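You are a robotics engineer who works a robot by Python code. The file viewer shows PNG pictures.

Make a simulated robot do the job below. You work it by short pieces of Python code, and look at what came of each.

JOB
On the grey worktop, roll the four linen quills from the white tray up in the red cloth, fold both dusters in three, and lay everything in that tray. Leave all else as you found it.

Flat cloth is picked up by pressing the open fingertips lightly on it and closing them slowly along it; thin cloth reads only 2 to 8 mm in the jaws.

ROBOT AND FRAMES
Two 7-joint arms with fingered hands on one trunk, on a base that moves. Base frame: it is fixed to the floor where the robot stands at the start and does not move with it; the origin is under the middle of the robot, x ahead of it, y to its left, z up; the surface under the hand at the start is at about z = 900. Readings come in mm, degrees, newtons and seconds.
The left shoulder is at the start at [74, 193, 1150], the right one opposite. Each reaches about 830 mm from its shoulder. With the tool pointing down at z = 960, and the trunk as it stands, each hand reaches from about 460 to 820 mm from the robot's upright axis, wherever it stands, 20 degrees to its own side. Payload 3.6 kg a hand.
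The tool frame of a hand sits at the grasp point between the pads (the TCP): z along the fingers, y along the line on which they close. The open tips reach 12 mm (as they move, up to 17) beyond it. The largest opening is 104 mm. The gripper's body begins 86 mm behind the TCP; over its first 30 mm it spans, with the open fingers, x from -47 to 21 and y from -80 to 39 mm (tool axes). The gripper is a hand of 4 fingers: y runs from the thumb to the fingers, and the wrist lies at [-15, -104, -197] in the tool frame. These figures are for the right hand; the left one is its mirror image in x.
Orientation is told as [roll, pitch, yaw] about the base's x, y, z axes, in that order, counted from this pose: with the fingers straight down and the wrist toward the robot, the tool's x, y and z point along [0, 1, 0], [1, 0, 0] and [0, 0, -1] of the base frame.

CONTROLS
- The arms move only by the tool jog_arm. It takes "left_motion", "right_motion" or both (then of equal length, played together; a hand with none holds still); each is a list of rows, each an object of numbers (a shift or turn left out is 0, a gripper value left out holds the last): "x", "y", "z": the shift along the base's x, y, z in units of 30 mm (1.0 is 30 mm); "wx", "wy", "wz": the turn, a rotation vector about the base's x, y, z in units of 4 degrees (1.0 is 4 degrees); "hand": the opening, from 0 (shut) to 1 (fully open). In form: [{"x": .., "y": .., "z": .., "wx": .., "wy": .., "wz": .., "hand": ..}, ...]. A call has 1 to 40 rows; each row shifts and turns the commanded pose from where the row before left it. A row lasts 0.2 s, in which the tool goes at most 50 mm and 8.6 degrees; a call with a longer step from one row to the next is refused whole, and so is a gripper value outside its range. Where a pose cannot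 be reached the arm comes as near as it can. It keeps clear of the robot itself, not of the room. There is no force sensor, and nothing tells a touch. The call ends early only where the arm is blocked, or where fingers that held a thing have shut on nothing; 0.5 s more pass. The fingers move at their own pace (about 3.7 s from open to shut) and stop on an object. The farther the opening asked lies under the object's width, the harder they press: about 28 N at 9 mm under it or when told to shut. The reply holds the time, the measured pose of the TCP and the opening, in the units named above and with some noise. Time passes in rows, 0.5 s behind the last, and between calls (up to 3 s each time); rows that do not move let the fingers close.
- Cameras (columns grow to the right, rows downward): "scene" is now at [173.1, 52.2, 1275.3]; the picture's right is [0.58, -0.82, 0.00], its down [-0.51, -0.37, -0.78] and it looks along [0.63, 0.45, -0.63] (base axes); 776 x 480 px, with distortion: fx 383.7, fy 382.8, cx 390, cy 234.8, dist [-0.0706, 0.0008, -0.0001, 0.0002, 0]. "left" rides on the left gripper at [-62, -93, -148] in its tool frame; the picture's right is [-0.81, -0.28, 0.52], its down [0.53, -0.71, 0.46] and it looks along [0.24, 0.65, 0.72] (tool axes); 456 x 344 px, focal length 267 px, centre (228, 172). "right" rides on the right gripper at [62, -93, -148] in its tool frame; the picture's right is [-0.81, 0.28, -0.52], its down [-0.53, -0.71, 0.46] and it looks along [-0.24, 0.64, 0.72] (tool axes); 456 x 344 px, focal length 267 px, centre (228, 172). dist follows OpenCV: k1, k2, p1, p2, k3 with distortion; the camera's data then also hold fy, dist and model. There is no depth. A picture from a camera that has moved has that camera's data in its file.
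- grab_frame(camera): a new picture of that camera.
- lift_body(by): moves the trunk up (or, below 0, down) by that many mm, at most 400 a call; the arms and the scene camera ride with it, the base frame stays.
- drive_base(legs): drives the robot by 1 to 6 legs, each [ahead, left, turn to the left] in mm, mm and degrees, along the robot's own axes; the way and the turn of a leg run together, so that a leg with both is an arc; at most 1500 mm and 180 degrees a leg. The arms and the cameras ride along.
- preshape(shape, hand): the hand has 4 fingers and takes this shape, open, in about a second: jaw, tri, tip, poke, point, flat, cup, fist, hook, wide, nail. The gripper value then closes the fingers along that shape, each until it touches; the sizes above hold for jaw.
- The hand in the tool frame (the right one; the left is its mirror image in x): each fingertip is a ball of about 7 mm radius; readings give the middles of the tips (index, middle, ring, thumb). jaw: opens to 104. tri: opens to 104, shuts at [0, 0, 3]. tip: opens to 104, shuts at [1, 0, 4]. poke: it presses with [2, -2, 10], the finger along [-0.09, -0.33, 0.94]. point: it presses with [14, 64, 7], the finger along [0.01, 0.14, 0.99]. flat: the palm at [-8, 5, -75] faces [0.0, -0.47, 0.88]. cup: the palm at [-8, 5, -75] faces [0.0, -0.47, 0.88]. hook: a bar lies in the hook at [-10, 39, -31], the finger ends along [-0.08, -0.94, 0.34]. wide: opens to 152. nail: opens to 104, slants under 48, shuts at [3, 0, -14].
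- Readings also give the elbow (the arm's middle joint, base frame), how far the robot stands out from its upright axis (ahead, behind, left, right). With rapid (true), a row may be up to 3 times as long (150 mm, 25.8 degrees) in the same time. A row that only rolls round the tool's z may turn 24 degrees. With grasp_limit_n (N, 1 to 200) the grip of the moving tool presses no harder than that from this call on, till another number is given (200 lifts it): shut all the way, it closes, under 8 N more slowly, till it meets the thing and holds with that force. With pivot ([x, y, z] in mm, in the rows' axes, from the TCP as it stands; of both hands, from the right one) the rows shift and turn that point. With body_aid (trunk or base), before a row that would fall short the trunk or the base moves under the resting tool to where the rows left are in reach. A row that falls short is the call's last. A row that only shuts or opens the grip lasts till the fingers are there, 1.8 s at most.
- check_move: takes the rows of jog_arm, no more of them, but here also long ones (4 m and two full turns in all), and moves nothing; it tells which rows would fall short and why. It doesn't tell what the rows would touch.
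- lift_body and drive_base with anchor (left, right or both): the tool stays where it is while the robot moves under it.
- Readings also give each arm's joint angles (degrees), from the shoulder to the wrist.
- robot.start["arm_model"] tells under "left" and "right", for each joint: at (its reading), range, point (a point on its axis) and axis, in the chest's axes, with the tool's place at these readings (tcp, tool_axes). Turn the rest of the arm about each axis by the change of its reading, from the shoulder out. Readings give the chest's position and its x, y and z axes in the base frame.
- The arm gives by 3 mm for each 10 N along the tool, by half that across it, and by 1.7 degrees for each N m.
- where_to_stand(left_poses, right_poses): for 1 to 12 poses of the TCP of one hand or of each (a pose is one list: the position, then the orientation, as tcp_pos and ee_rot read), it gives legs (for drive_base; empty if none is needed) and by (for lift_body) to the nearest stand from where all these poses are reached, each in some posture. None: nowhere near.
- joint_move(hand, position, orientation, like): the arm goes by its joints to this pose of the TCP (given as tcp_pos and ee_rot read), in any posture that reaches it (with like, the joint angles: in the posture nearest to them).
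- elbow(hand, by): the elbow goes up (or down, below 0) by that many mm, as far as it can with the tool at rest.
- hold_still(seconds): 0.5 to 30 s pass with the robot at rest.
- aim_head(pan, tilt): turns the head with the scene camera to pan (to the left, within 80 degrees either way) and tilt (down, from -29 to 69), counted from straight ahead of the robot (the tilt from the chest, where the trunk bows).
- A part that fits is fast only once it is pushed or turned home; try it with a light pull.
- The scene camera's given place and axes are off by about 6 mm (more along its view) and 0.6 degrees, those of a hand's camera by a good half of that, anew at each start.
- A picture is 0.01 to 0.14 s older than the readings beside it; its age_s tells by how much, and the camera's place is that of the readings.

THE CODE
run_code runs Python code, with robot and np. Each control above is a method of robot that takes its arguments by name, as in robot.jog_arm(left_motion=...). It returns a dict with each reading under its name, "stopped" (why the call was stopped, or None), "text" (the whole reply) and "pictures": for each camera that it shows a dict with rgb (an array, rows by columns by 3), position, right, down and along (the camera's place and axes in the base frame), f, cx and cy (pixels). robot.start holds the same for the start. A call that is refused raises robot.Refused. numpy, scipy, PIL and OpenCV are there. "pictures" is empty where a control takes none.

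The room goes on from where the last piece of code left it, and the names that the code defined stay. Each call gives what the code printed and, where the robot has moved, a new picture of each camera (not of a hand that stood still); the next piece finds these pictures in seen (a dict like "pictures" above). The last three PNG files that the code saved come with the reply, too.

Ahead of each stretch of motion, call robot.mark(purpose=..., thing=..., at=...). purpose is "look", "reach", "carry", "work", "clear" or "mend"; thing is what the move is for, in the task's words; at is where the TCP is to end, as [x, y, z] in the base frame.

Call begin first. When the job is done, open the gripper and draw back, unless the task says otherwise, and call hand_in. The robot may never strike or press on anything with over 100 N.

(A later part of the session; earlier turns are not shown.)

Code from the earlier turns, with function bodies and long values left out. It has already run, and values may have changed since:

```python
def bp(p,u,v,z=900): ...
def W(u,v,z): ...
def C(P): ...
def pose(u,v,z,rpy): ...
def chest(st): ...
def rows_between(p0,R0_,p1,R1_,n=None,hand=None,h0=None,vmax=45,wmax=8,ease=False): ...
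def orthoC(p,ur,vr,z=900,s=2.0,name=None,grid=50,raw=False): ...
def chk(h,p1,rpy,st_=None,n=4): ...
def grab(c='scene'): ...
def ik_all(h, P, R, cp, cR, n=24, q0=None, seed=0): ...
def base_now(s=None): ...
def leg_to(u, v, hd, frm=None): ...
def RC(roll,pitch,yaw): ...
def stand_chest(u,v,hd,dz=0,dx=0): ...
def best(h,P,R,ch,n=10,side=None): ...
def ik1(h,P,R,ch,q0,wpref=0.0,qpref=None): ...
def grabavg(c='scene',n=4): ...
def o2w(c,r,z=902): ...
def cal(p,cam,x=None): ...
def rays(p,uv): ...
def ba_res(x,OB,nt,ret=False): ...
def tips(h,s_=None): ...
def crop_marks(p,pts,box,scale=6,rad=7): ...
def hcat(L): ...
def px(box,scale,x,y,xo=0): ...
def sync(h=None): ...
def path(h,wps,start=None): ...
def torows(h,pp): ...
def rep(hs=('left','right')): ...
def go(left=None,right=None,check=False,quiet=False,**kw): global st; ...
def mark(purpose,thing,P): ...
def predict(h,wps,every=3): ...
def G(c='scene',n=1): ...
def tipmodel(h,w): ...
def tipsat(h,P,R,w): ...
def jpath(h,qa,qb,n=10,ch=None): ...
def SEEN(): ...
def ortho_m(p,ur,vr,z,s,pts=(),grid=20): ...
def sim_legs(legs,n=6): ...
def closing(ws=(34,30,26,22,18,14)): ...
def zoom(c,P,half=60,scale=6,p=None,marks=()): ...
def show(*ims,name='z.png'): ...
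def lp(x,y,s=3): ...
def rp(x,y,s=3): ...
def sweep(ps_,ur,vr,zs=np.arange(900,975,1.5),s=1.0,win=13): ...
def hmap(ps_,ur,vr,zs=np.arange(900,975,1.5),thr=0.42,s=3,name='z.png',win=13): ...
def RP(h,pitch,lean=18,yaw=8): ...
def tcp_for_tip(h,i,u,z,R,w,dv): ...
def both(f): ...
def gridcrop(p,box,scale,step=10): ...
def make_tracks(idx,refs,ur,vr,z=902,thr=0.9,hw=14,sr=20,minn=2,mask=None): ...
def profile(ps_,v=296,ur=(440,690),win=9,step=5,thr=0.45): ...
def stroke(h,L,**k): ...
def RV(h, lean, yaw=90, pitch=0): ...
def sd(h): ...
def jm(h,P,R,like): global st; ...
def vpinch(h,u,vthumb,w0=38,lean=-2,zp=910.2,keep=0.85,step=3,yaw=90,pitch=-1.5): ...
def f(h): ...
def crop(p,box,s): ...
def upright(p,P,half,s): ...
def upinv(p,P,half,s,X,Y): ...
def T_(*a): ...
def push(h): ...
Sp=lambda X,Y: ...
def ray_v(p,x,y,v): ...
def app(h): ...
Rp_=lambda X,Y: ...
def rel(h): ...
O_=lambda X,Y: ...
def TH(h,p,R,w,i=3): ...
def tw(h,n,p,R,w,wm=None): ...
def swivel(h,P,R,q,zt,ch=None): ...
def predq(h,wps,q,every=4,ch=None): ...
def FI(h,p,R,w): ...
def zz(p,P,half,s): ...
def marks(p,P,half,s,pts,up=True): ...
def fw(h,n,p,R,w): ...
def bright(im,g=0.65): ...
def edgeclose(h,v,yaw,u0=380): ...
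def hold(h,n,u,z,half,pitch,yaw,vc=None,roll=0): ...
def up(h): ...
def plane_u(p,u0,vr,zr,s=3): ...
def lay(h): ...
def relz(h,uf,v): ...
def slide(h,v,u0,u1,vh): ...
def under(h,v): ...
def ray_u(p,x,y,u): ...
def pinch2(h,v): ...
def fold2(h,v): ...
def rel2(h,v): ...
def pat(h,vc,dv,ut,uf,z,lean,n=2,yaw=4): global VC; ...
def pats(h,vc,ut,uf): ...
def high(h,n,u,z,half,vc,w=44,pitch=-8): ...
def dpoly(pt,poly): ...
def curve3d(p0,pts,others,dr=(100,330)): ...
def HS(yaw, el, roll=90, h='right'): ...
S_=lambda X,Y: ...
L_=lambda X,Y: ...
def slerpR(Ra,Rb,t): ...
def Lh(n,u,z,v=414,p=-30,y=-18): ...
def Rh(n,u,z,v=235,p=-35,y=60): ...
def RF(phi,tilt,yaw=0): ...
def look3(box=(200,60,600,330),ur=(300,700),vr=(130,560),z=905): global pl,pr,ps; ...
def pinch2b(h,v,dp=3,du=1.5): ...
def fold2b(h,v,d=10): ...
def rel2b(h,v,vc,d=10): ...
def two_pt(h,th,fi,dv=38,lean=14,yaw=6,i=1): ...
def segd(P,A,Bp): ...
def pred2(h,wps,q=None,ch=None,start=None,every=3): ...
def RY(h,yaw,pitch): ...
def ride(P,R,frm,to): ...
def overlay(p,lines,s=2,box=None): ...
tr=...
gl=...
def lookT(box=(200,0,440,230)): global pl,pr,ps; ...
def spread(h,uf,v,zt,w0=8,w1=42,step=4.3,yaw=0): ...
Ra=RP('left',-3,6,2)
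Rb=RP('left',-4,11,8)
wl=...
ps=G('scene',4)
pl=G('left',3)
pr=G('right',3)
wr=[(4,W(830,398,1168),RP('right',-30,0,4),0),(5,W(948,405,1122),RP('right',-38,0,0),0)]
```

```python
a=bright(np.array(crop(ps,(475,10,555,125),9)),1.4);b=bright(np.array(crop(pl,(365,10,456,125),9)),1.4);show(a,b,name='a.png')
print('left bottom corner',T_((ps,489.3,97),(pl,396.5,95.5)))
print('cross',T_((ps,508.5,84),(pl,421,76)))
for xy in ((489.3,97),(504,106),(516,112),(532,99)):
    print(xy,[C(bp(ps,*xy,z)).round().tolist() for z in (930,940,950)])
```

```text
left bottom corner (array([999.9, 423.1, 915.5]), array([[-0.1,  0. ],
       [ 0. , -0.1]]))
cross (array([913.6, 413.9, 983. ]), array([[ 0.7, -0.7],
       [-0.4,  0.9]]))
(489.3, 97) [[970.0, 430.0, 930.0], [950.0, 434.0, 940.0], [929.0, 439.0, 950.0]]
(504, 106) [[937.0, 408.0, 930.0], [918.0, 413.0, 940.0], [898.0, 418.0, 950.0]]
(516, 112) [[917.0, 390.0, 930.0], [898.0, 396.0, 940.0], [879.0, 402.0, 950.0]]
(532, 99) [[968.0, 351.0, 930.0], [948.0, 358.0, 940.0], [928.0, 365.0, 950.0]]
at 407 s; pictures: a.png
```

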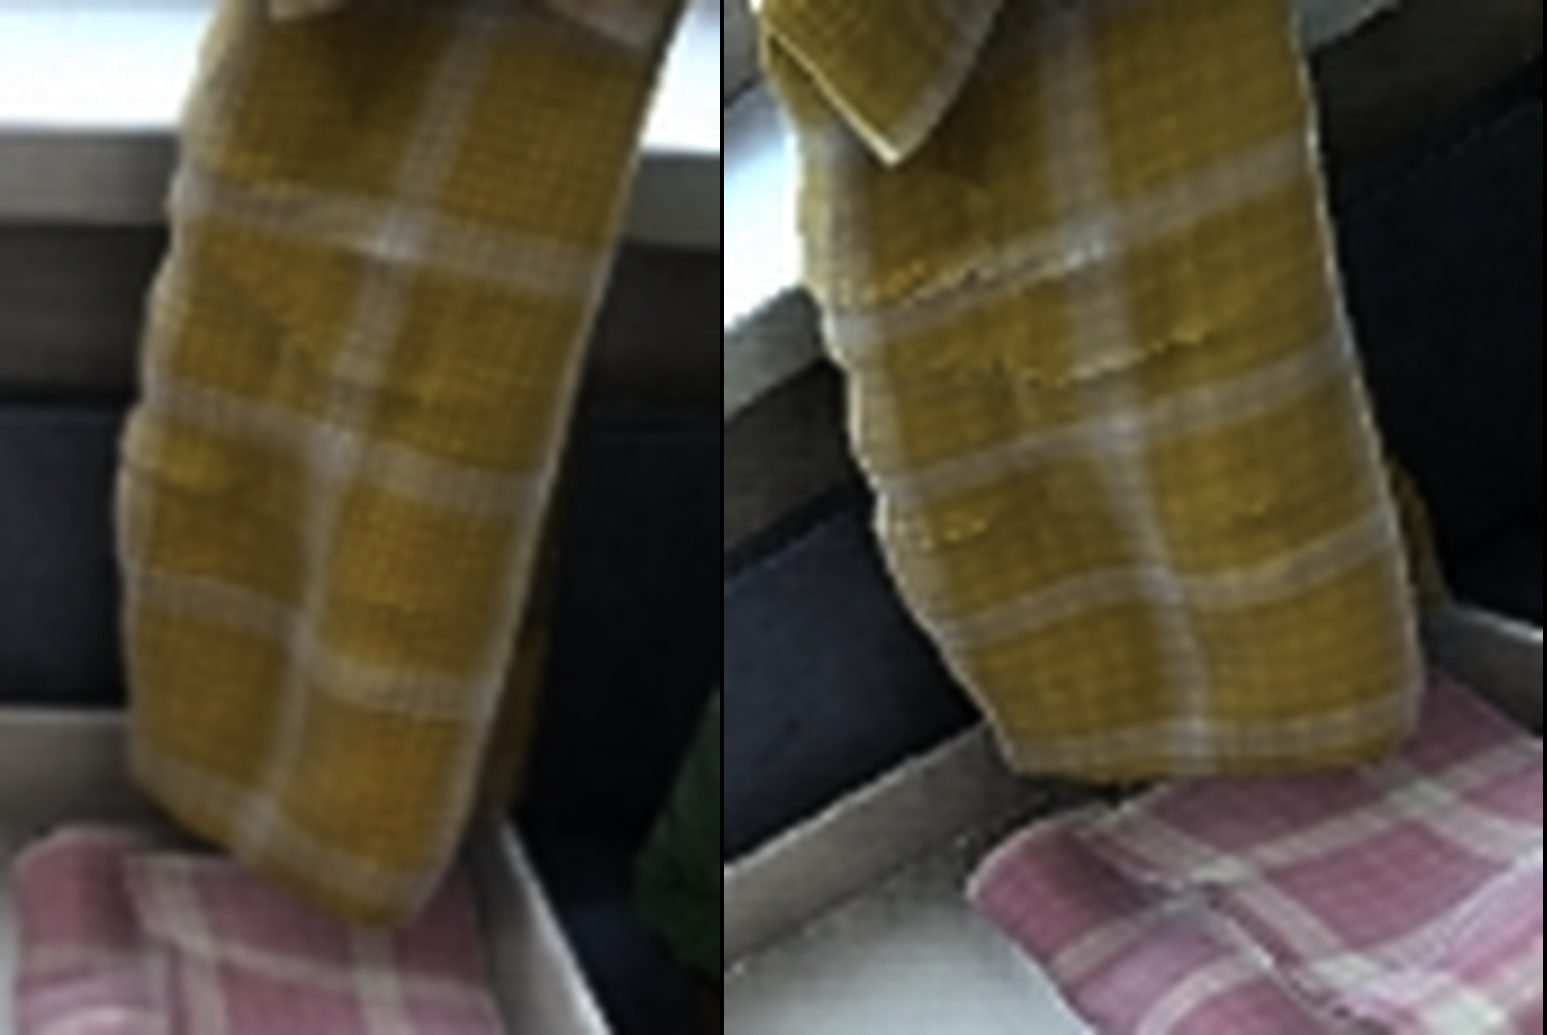

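```python
for (x,y),(x2,y2) in (((397,243),(1095,245)),((333,452),(1120,433)),((303,650),(1160,588)),((258,820),(1195,742)),((185,935),(1215,878)),((375,975),(1425,795))):
    print(T_((ps,475+x/9-.5,10+y/9-.5),(pl,365+(x2-724)/9-.5,10+y2/9-.5)))
```

```text
(array([ 942.8,  406.9, 1048.5]), array([[ 0.1, -0.1],
       [-0. ,  0.1]]))
(array([ 944. ,  410.1, 1010.5]), array([[ 0.1, -0.1],
       [-0.1,  0.1]]))
(array([956.5, 404.4, 966.9]), array([[ 0.2, -0.2],
       [-0.1,  0.2]]))
(array([949. , 408.5, 934.3]), array([[-0.1,  0.1],
       [ 0. , -0.1]]))
(array([914.3, 427.2, 927. ]), array([[-0.2,  0.1],
       [ 0.1, -0.2]]))
(array([913.7, 388.4, 920.6]), array([[ 0.1, -0.1],
       [-0.1,  0.1]]))
at 407 s; pictures: none, as the robot has not moved
```

```python
wr=[(2,W(965,409,1122),RP('right',-39,0,0),0),(2,W(955,409,1110),RP('right',-38,0,0),0),(3,W(892,408,1097),RP('right',-34,0,0),0),(3,W(834,407,1059),RP('right',-28,0,0),0),(3,W(798,406,1008),RP('right',-19,0,0),0),(3,W(784,406,965),RP('right',-10,0,0),0)]
mark('carry','yellow duster',W(782,406,922))
go(right=wr)
lookT((390,0,630,230))
```

```text
right tcp [784.4 406.4 965.3] rpy [  0.2 -10.2   0.2] w 5.6 err [0.4 0.4 0.3] elbow [ 438.9  192.8 1180. ] q [128.0, 46.0, -104.0, 93.0, 53.0, -55.0, 66.0]
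   tips [[793.9, 413.7, 962.9], [794.8, 396.2, 963.6], [788.9, 379.2, 965.4], [779.8, 405.7, 963.9]]
t 411.1 chest z 1161.2 stopped None
at 411 s; pictures: scene, right, a.png, b.png
```

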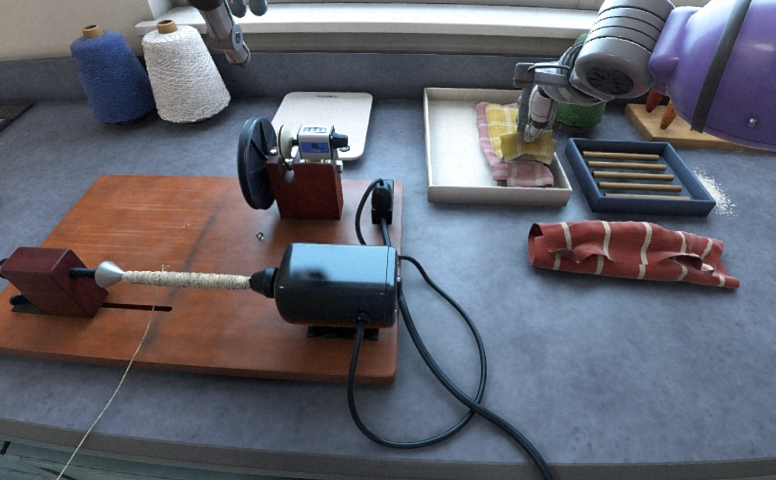

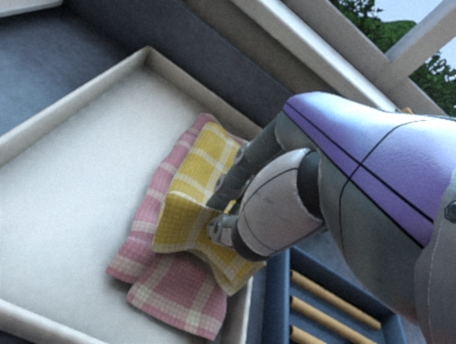

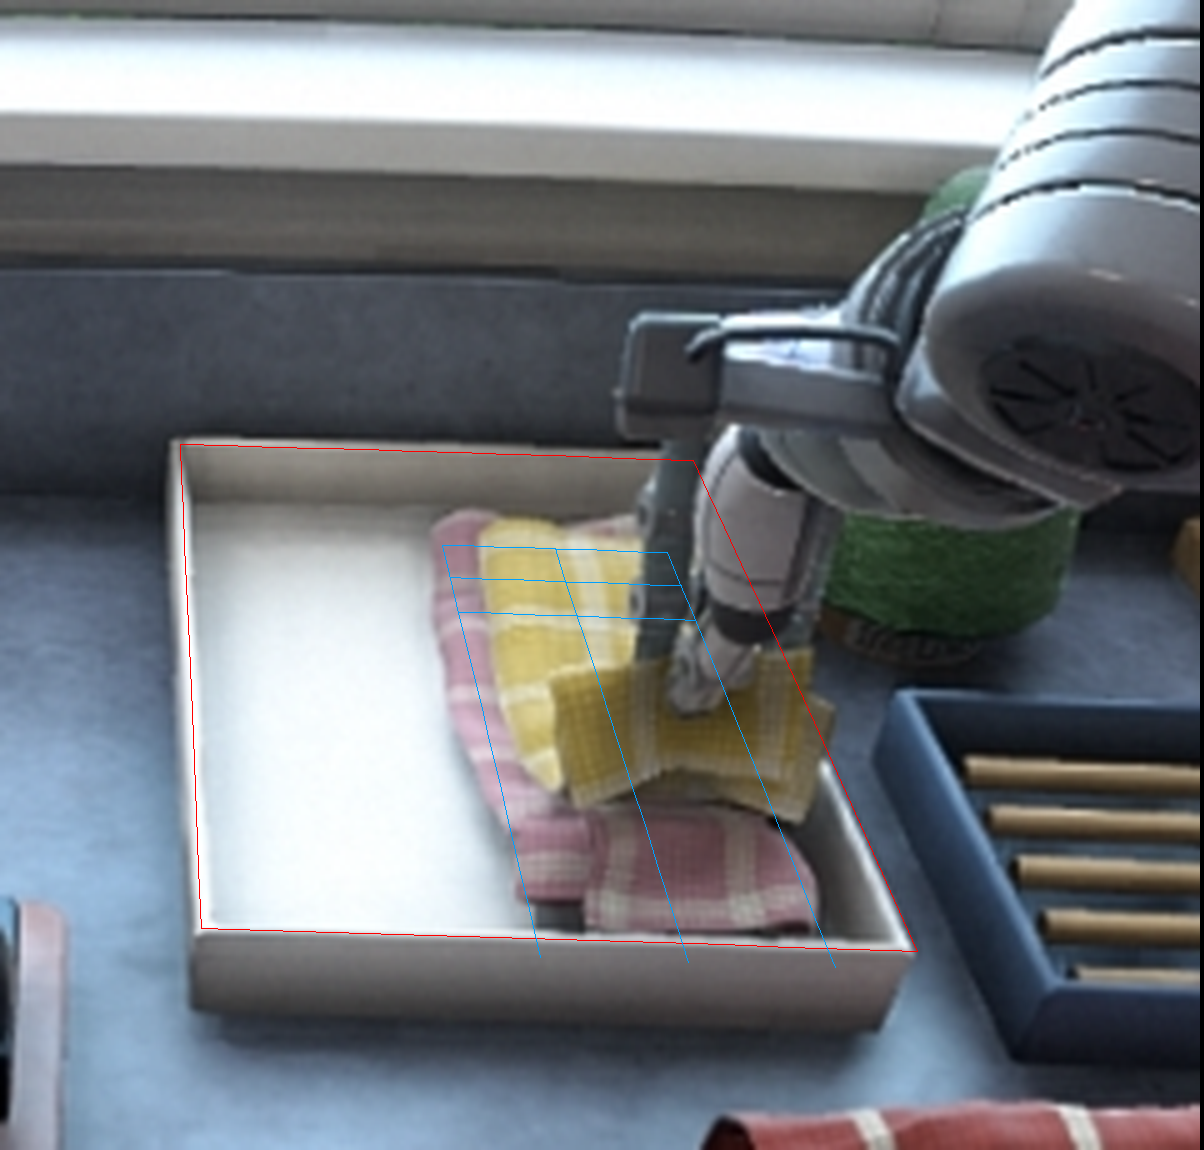

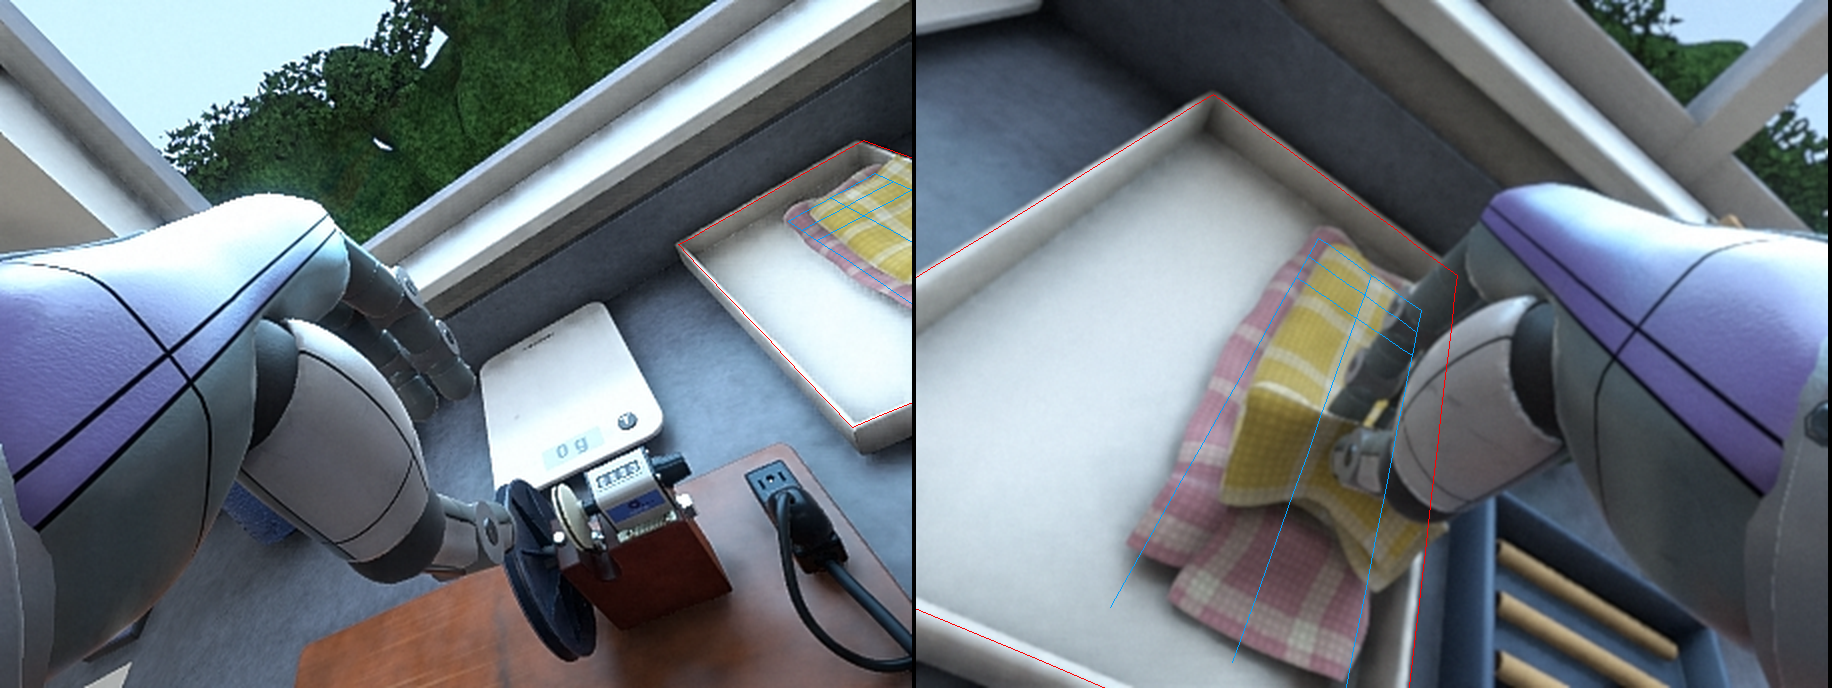

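```python
R,sp=spread('right',788,408,916.3,w0=7,w1=41)
wl=[fw('right',2,(789,407,936),RP('right',-4,1,0),0),fw('right',2,(788,408,917.2),R,7)[:3]+(0,)]+sp+[(1,None,None,41),fw('right',3,(800,404,965),RP('right',-5,2,0),44)]
mark('carry','yellow duster',W(762,410,920))
go(right=wl)
lookT((390,0,630,230))
```

```text
right tcp [771.3 406.4 967. ] rpy [ 2.  -5.1  0.1] w 42.9 err [-0.1  0.  -0.5] elbow [ 436.5  191.2 1187. ] q [129.0, 46.0, -104.0, 92.0, 61.0, -56.0, 62.0]
   tips [[800.5, 412.1, 966.1], [801.0, 395.4, 965.2], [801.7, 377.9, 968.4], [741.7, 407.1, 960.9]]
t 414.8 chest z 1164.7 stopped None
at 415 s; pictures: scene, right, a.png, b.png
```

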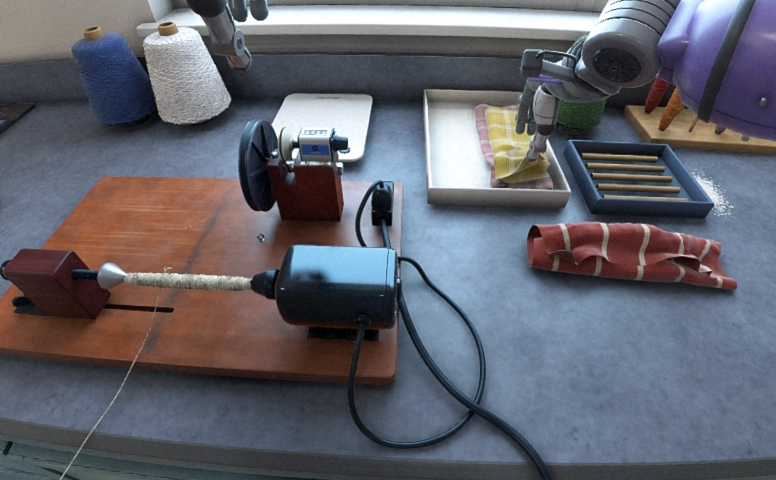

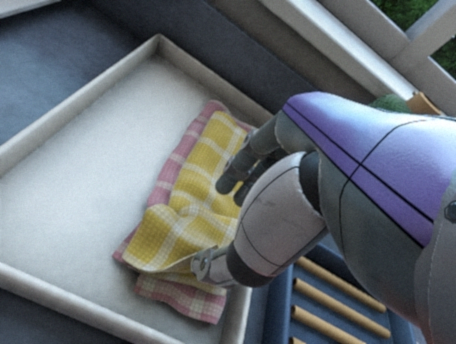

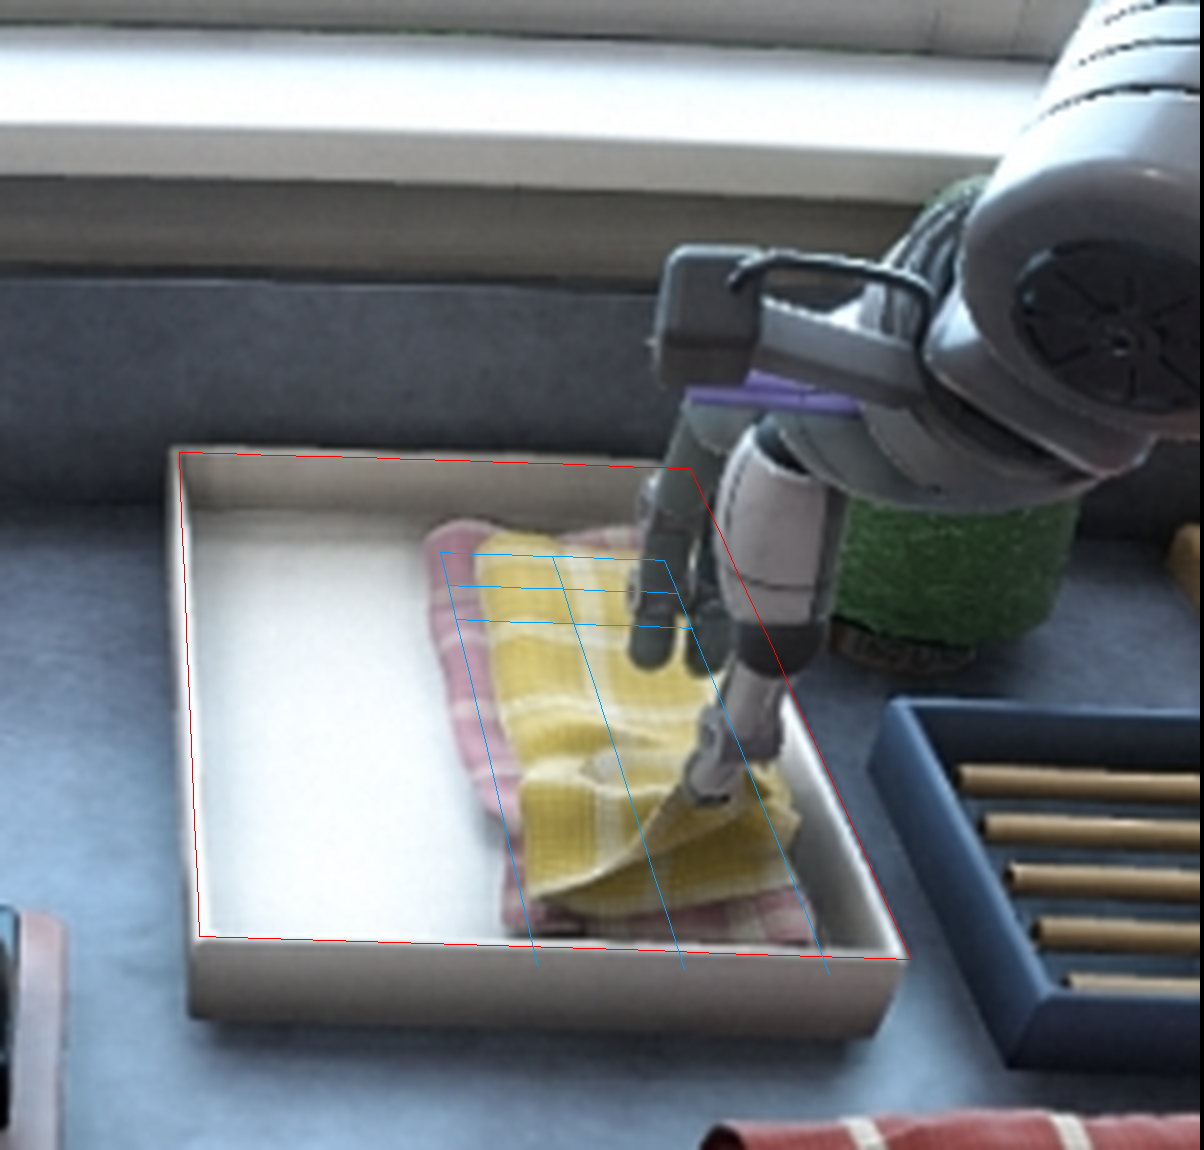

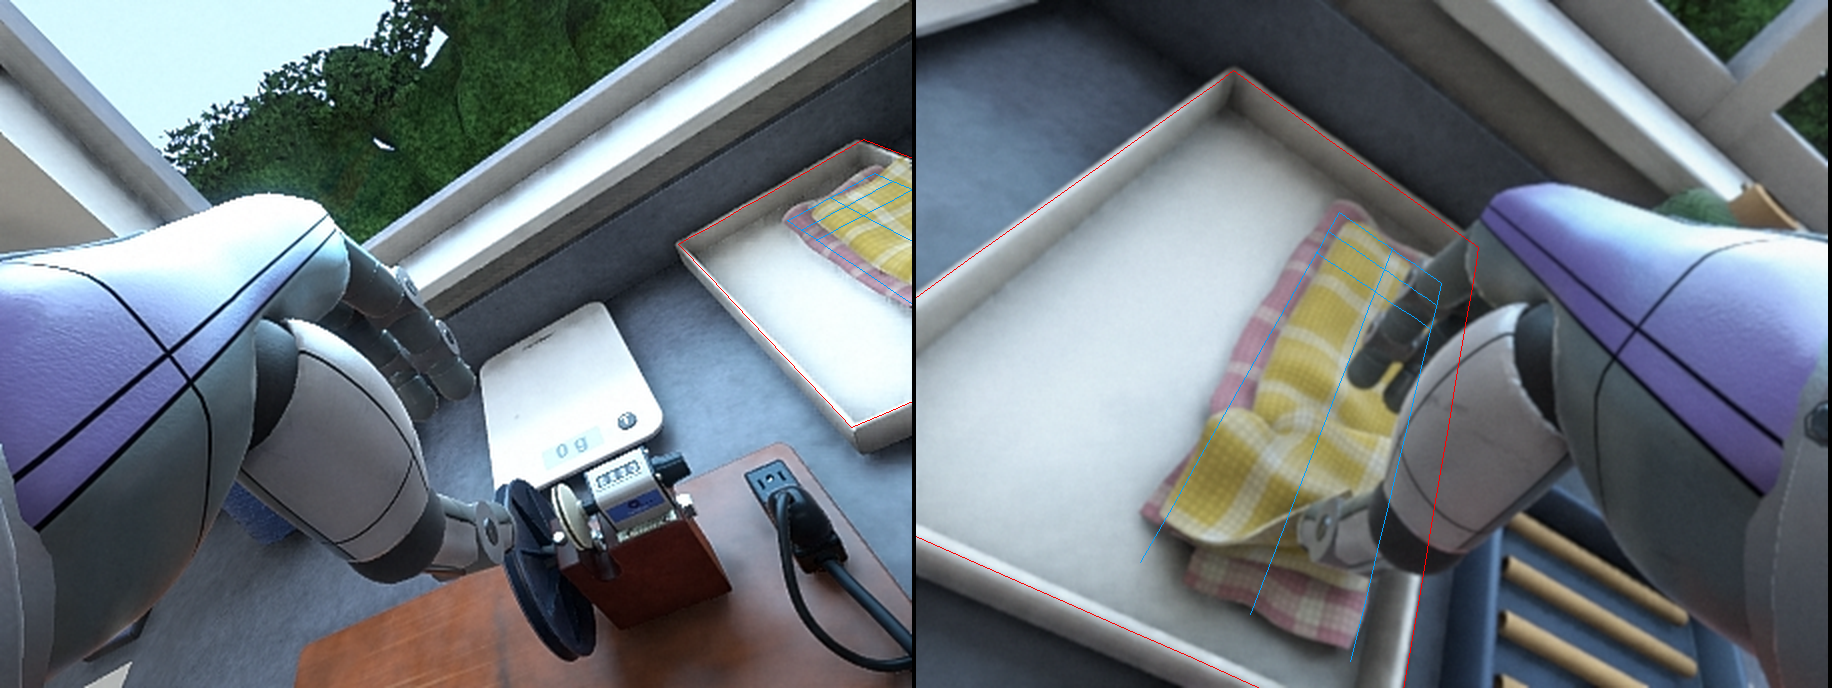

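```python
a=bright(np.array(crop(ps,(480,125,565,200),9)),1.4);b=bright(np.array(crop(pr,(100,180,270,330),4.5)),1.4);show(a,b,name='a.png')
```

```text
at 415 s; pictures: a.png
```

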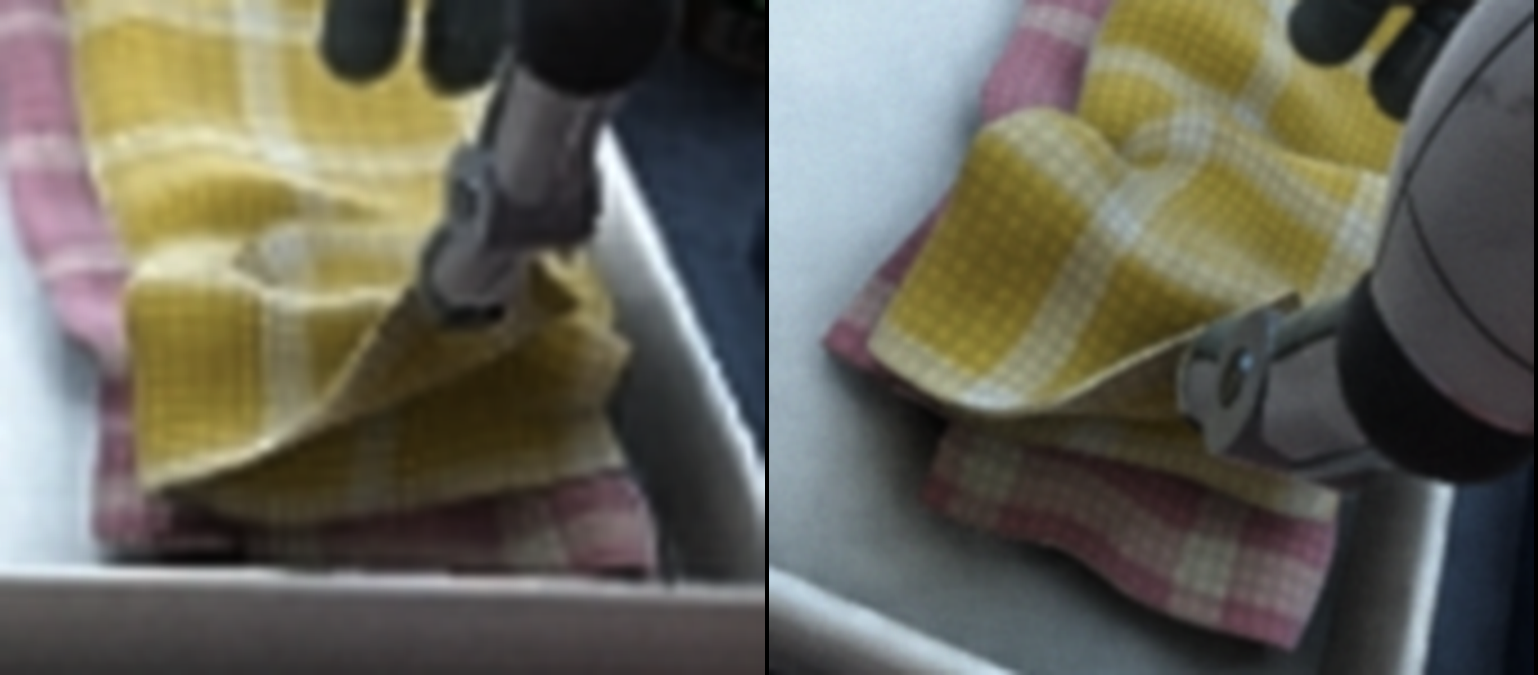

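```python
Rq=RP('right',22,5,0)
wr=[tw('right',2,(720,406,958),RP('right',4,3,0),44),fw('right',3,(768,398,945),Rq,46),fw('right',2,(750,396,932),Rq,46),fw('right',2,(744,396,917.5),Rq,46),fw('right',1,(744,396,917.5),Rq,46),fw('right',3,(770,400,962),RP('right',10,5,0),50)]
for n,P,R_,w in wr: print(round(w),C(P),C(P+tipmodel('right',w)@R_.T).round().tolist())
pred2('right',wr,every=4)
mark('mend','yellow duster',W(717,398,930))
go(right=wr)
lookT((390,0,630,230))
```

```text
44 [749.2 405.6 958.5] [[777.0, 412.0, 952.0], [777.0, 395.0, 951.0], [779.0, 379.0, 955.0], [720.0, 406.0, 958.0]]
46 [742.7 400.1 960.6] [[768.0, 406.0, 946.0], [768.0, 390.0, 944.0], [771.0, 374.0, 947.0], [714.0, 401.0, 970.0]]
46 [724.7 398.1 947.6] [[750.0, 404.0, 933.0], [750.0, 388.0, 931.0], [753.0, 372.0, 934.0], [696.0, 399.0, 957.0]]
46 [718.7 398.1 933.1] [[744.0, 404.0, 918.0], [744.0, 388.0, 917.0], [747.0, 372.0, 920.0], [690.0, 399.0, 942.0]]
46 [718.7 398.1 933.1] [[744.0, 404.0, 918.0], [744.0, 388.0, 917.0], [747.0, 372.0, 920.0], [690.0, 399.0, 942.0]]
50 [740.  402.1 972.3] [[770.0, 408.0, 963.0], [770.0, 392.0, 961.0], [772.0, 376.0, 964.0], [708.0, 403.0, 976.0]]
0 [758.0, 406.0, 961.0] [129.0, 46.0, -104.0, 91.0, 67.0, -58.0, 59.0] e 0.0 elb [436.0, 191.0, 1188.0] wr [651.0, 382.0, 1157.0] cam-arm 92
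4 [743.0, 400.0, 961.0] [127.0, 37.0, -99.0, 68.0, 92.0, -73.0, 37.0] e 0.0 elb [463.0, 232.0, 1186.0] wr [719.0, 368.0, 1181.0] cam-arm 92
8 [719.0, 398.0, 933.0] [125.0, 41.0, -101.0, 77.0, 90.0, -70.0, 42.0] e 0.0 elb [451.0, 211.0, 1177.0] wr [695.0, 366.0, 1153.0] cam-arm 92
12 [740.0, 402.0, 972.0] [129.0, 45.0, -100.0, 85.0, 81.0, -65.0, 49.0] e 0.0 elb [439.0, 196.0, 1191.0] wr [671.0, 370.0, 1183.0] cam-arm 92
right tcp [739.9 401.7 972.1] rpy [ 5.  10.1  0.1] w 49.8 err [-0.1 -0.4 -0.2] elbow [ 439.6  196.7 1194. ] q [131.0, 45.0, -102.0, 85.0, 82.0, -64.0, 48.0]
   tips [[771.3, 407.9, 962.8], [770.7, 391.4, 961.5], [773.0, 373.9, 963.9], [706.5, 402.0, 974.5]]
t 417.9 chest z 1161.3 stopped None
at 418 s; pictures: scene, right, a.png, b.png
```

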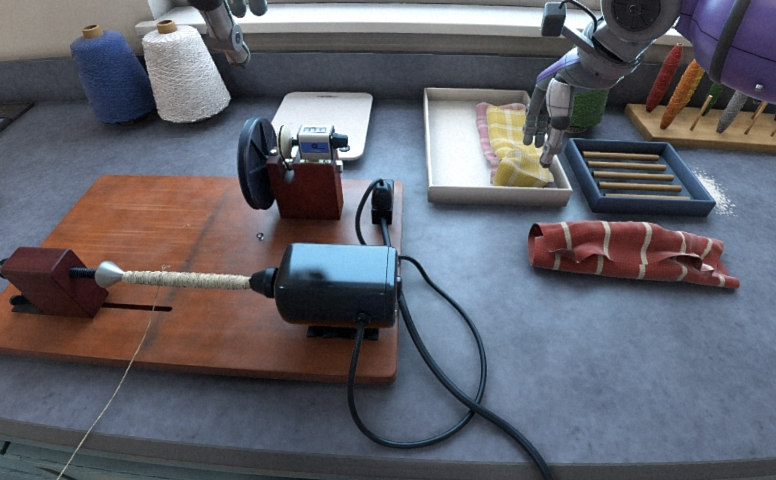

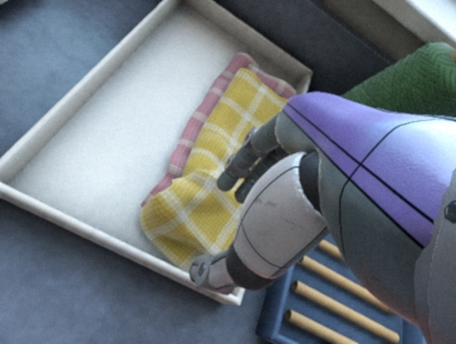

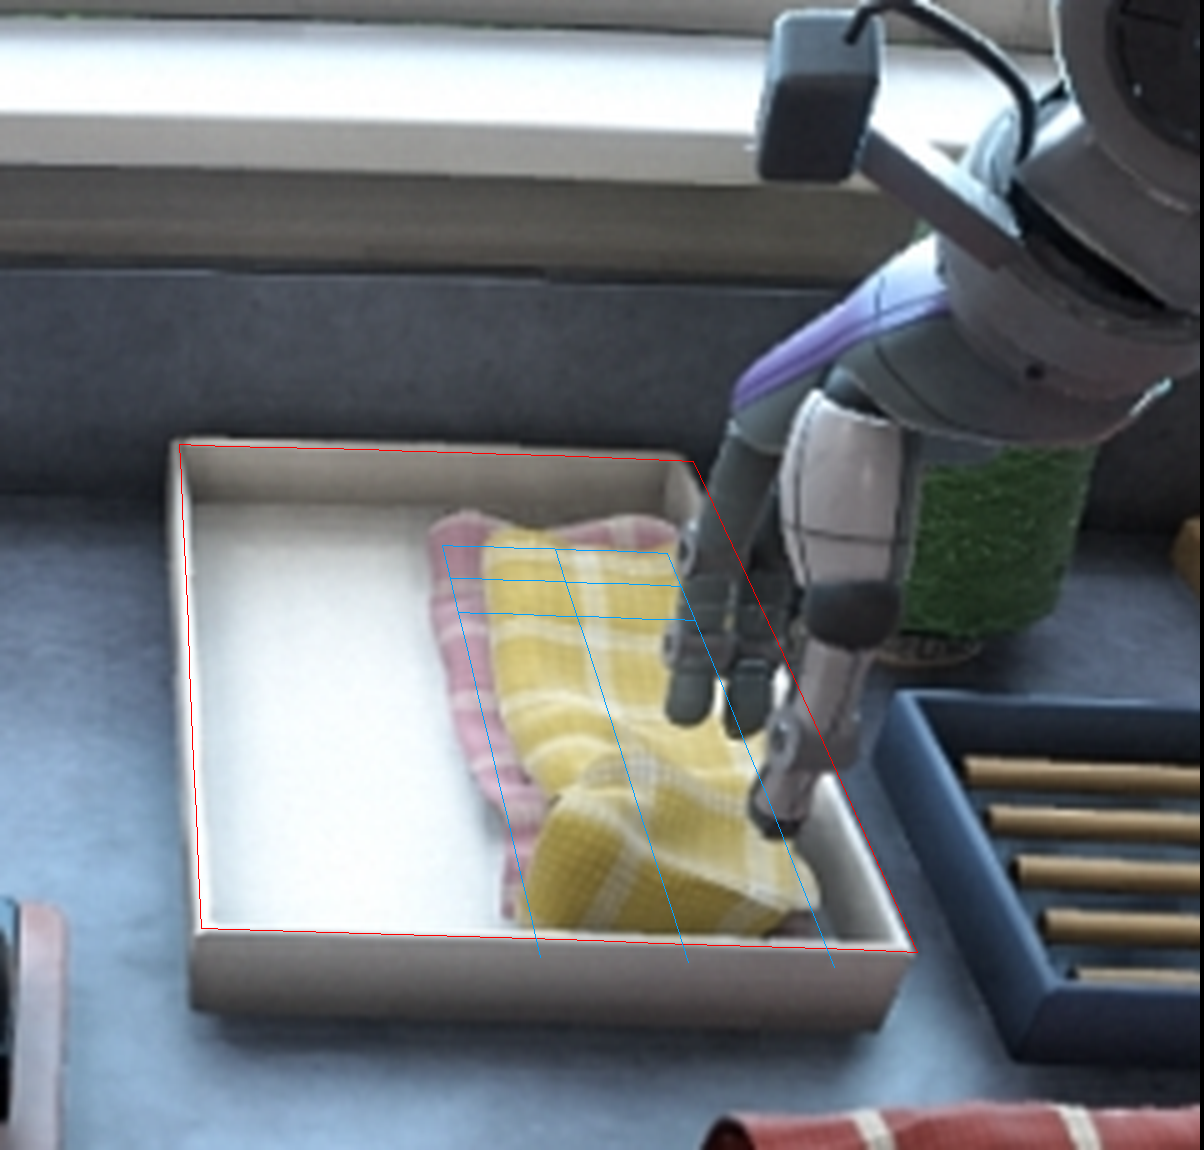

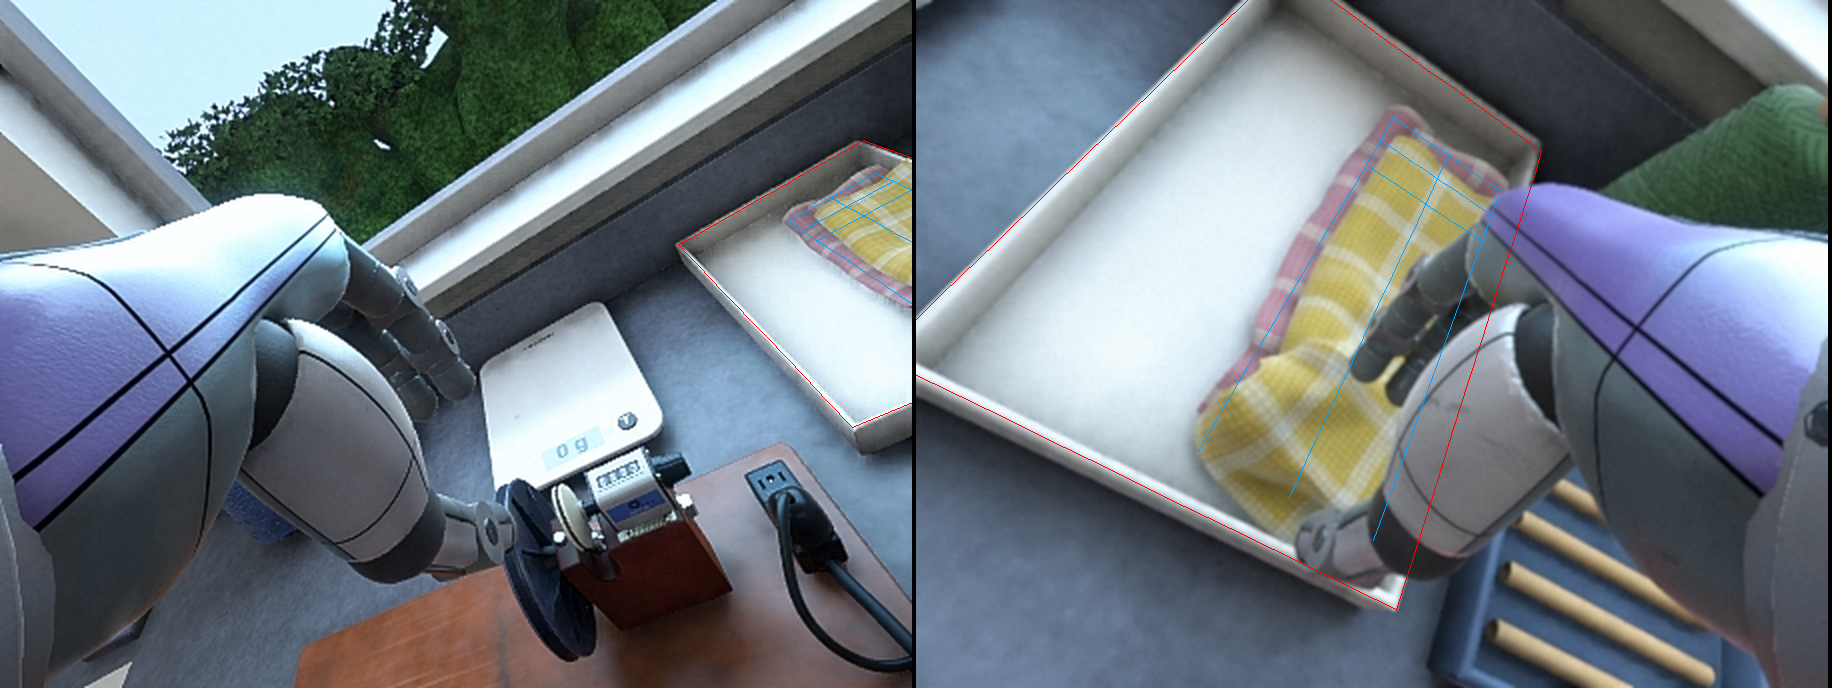

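```python
Ra=RP('right',-2.5,3,0)
wr=[fw('right',4,(895,396,958),Ra,48),fw('right',2,(903,395,917.3),Ra,48),fw('right',3,(915,402,917.3),Ra,48),fw('right',2,(905,404,958),Ra,48),
    fw('right',3,(838,412,960),Ra,44),fw('right',2,(830,413,917),Ra,44),fw('right',1,(830,413,917),Ra,44),fw('right',3,(815,405,975),RP('right',-3,6,0),50)]
for n,P,R_,w in wr: print(round(w),C(P),C(P+tipmodel('right',w)@R_.T).round().tolist())
pred2('right',wr,every=4)
mark('work','yellow duster',W(884,403,921))
if go(right=wr,check=True):
    go(right=wr);lookT((390,0,630,230))
```

```text
48 [864.5 398.3 961.6] [[895.0, 404.0, 958.0], [895.0, 388.0, 958.0], [896.0, 372.0, 962.0], [834.0, 399.0, 958.0]]
48 [872.5 397.3 920.9] [[903.0, 403.0, 918.0], [903.0, 387.0, 917.0], [904.0, 371.0, 921.0], [842.0, 398.0, 917.0]]
48 [884.5 404.3 920.9] [[915.0, 410.0, 918.0], [915.0, 394.0, 917.0], [916.0, 378.0, 921.0], [854.0, 405.0, 917.0]]
48 [874.5 406.3 961.6] [[905.0, 412.0, 958.0], [905.0, 396.0, 958.0], [906.0, 380.0, 962.0], [844.0, 407.0, 958.0]]
44 [809.5 414.3 963.8] [[838.0, 420.0, 960.0], [838.0, 404.0, 960.0], [840.0, 388.0, 964.0], [780.0, 415.0, 960.0]]
44 [801.5 415.3 920.8] [[830.0, 421.0, 918.0], [830.0, 405.0, 916.0], [832.0, 389.0, 921.0], [772.0, 416.0, 917.0]]
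44 [801.5 415.3 920.8] [[830.0, 421.0, 918.0], [830.0, 405.0, 916.0], [832.0, 389.0, 921.0], [772.0, 416.0, 917.0]]
50 [783.5 407.  978.3] [[815.0, 413.0, 976.0], [815.0, 397.0, 974.0], [816.0, 380.0, 977.0], [752.0, 408.0, 974.0]]
0 [786.0, 401.0, 972.0] [129.0, 39.0, -101.0, 74.0, 82.0, -61.0, 43.0] e 0.0 elb [457.0, 222.0, 1189.0] wr [706.0, 370.0, 1178.0] cam-arm 92
4 [869.0, 398.0, 940.0] [122.0, 28.0, -101.0, 51.0, 79.0, -48.0, 34.0] e 0.0 elb [485.0, 275.0, 1158.0] wr [756.0, 372.0, 1131.0] cam-arm 92
8 [884.0, 404.0, 921.0] [119.0, 23.0, -99.0, 41.0, 82.0, -46.0, 29.0] e 0.0 elb [494.0, 304.0, 1143.0] wr [772.0, 379.0, 1112.0] cam-arm 92
12 [828.0, 412.0, 964.0] [127.0, 36.0, -103.0, 70.0, 73.0, -52.0, 48.0] e 0.0 elb [467.0, 238.0, 1180.0] wr [714.0, 387.0, 1155.0] cam-arm 92
16 [802.0, 415.0, 921.0] [124.0, 39.0, -105.0, 79.0, 65.0, -50.0, 57.0] e 0.0 elb [459.0, 222.0, 1165.0] wr [688.0, 390.0, 1112.0] cam-arm 92
19 [784.0, 407.0, 978.0] [129.0, 45.0, -102.0, 86.0, 70.0, -54.0, 55.0] e 0.0 elb [440.0, 196.0, 1187.0] wr [669.0, 372.0, 1167.0] cam-arm 92
CHECK: every row is in reach
right tcp [783.  406.9 978.1] rpy [ 6.  -3.  -0.1] w 49.8 err [-0.4 -0.2 -0.2] elbow [ 439.6  196.7 1191. ] q [130.0, 45.0, -104.0, 86.0, 70.0, -53.0, 56.0]
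   tips [[815.7, 413.0, 976.2], [815.3, 396.6, 974.6], [814.9, 379.2, 976.6], [749.9, 407.4, 972.9]]
t 422.4 chest z 1163.1 stopped None
at 422 s; pictures: scene, right, a.png, b.png
```

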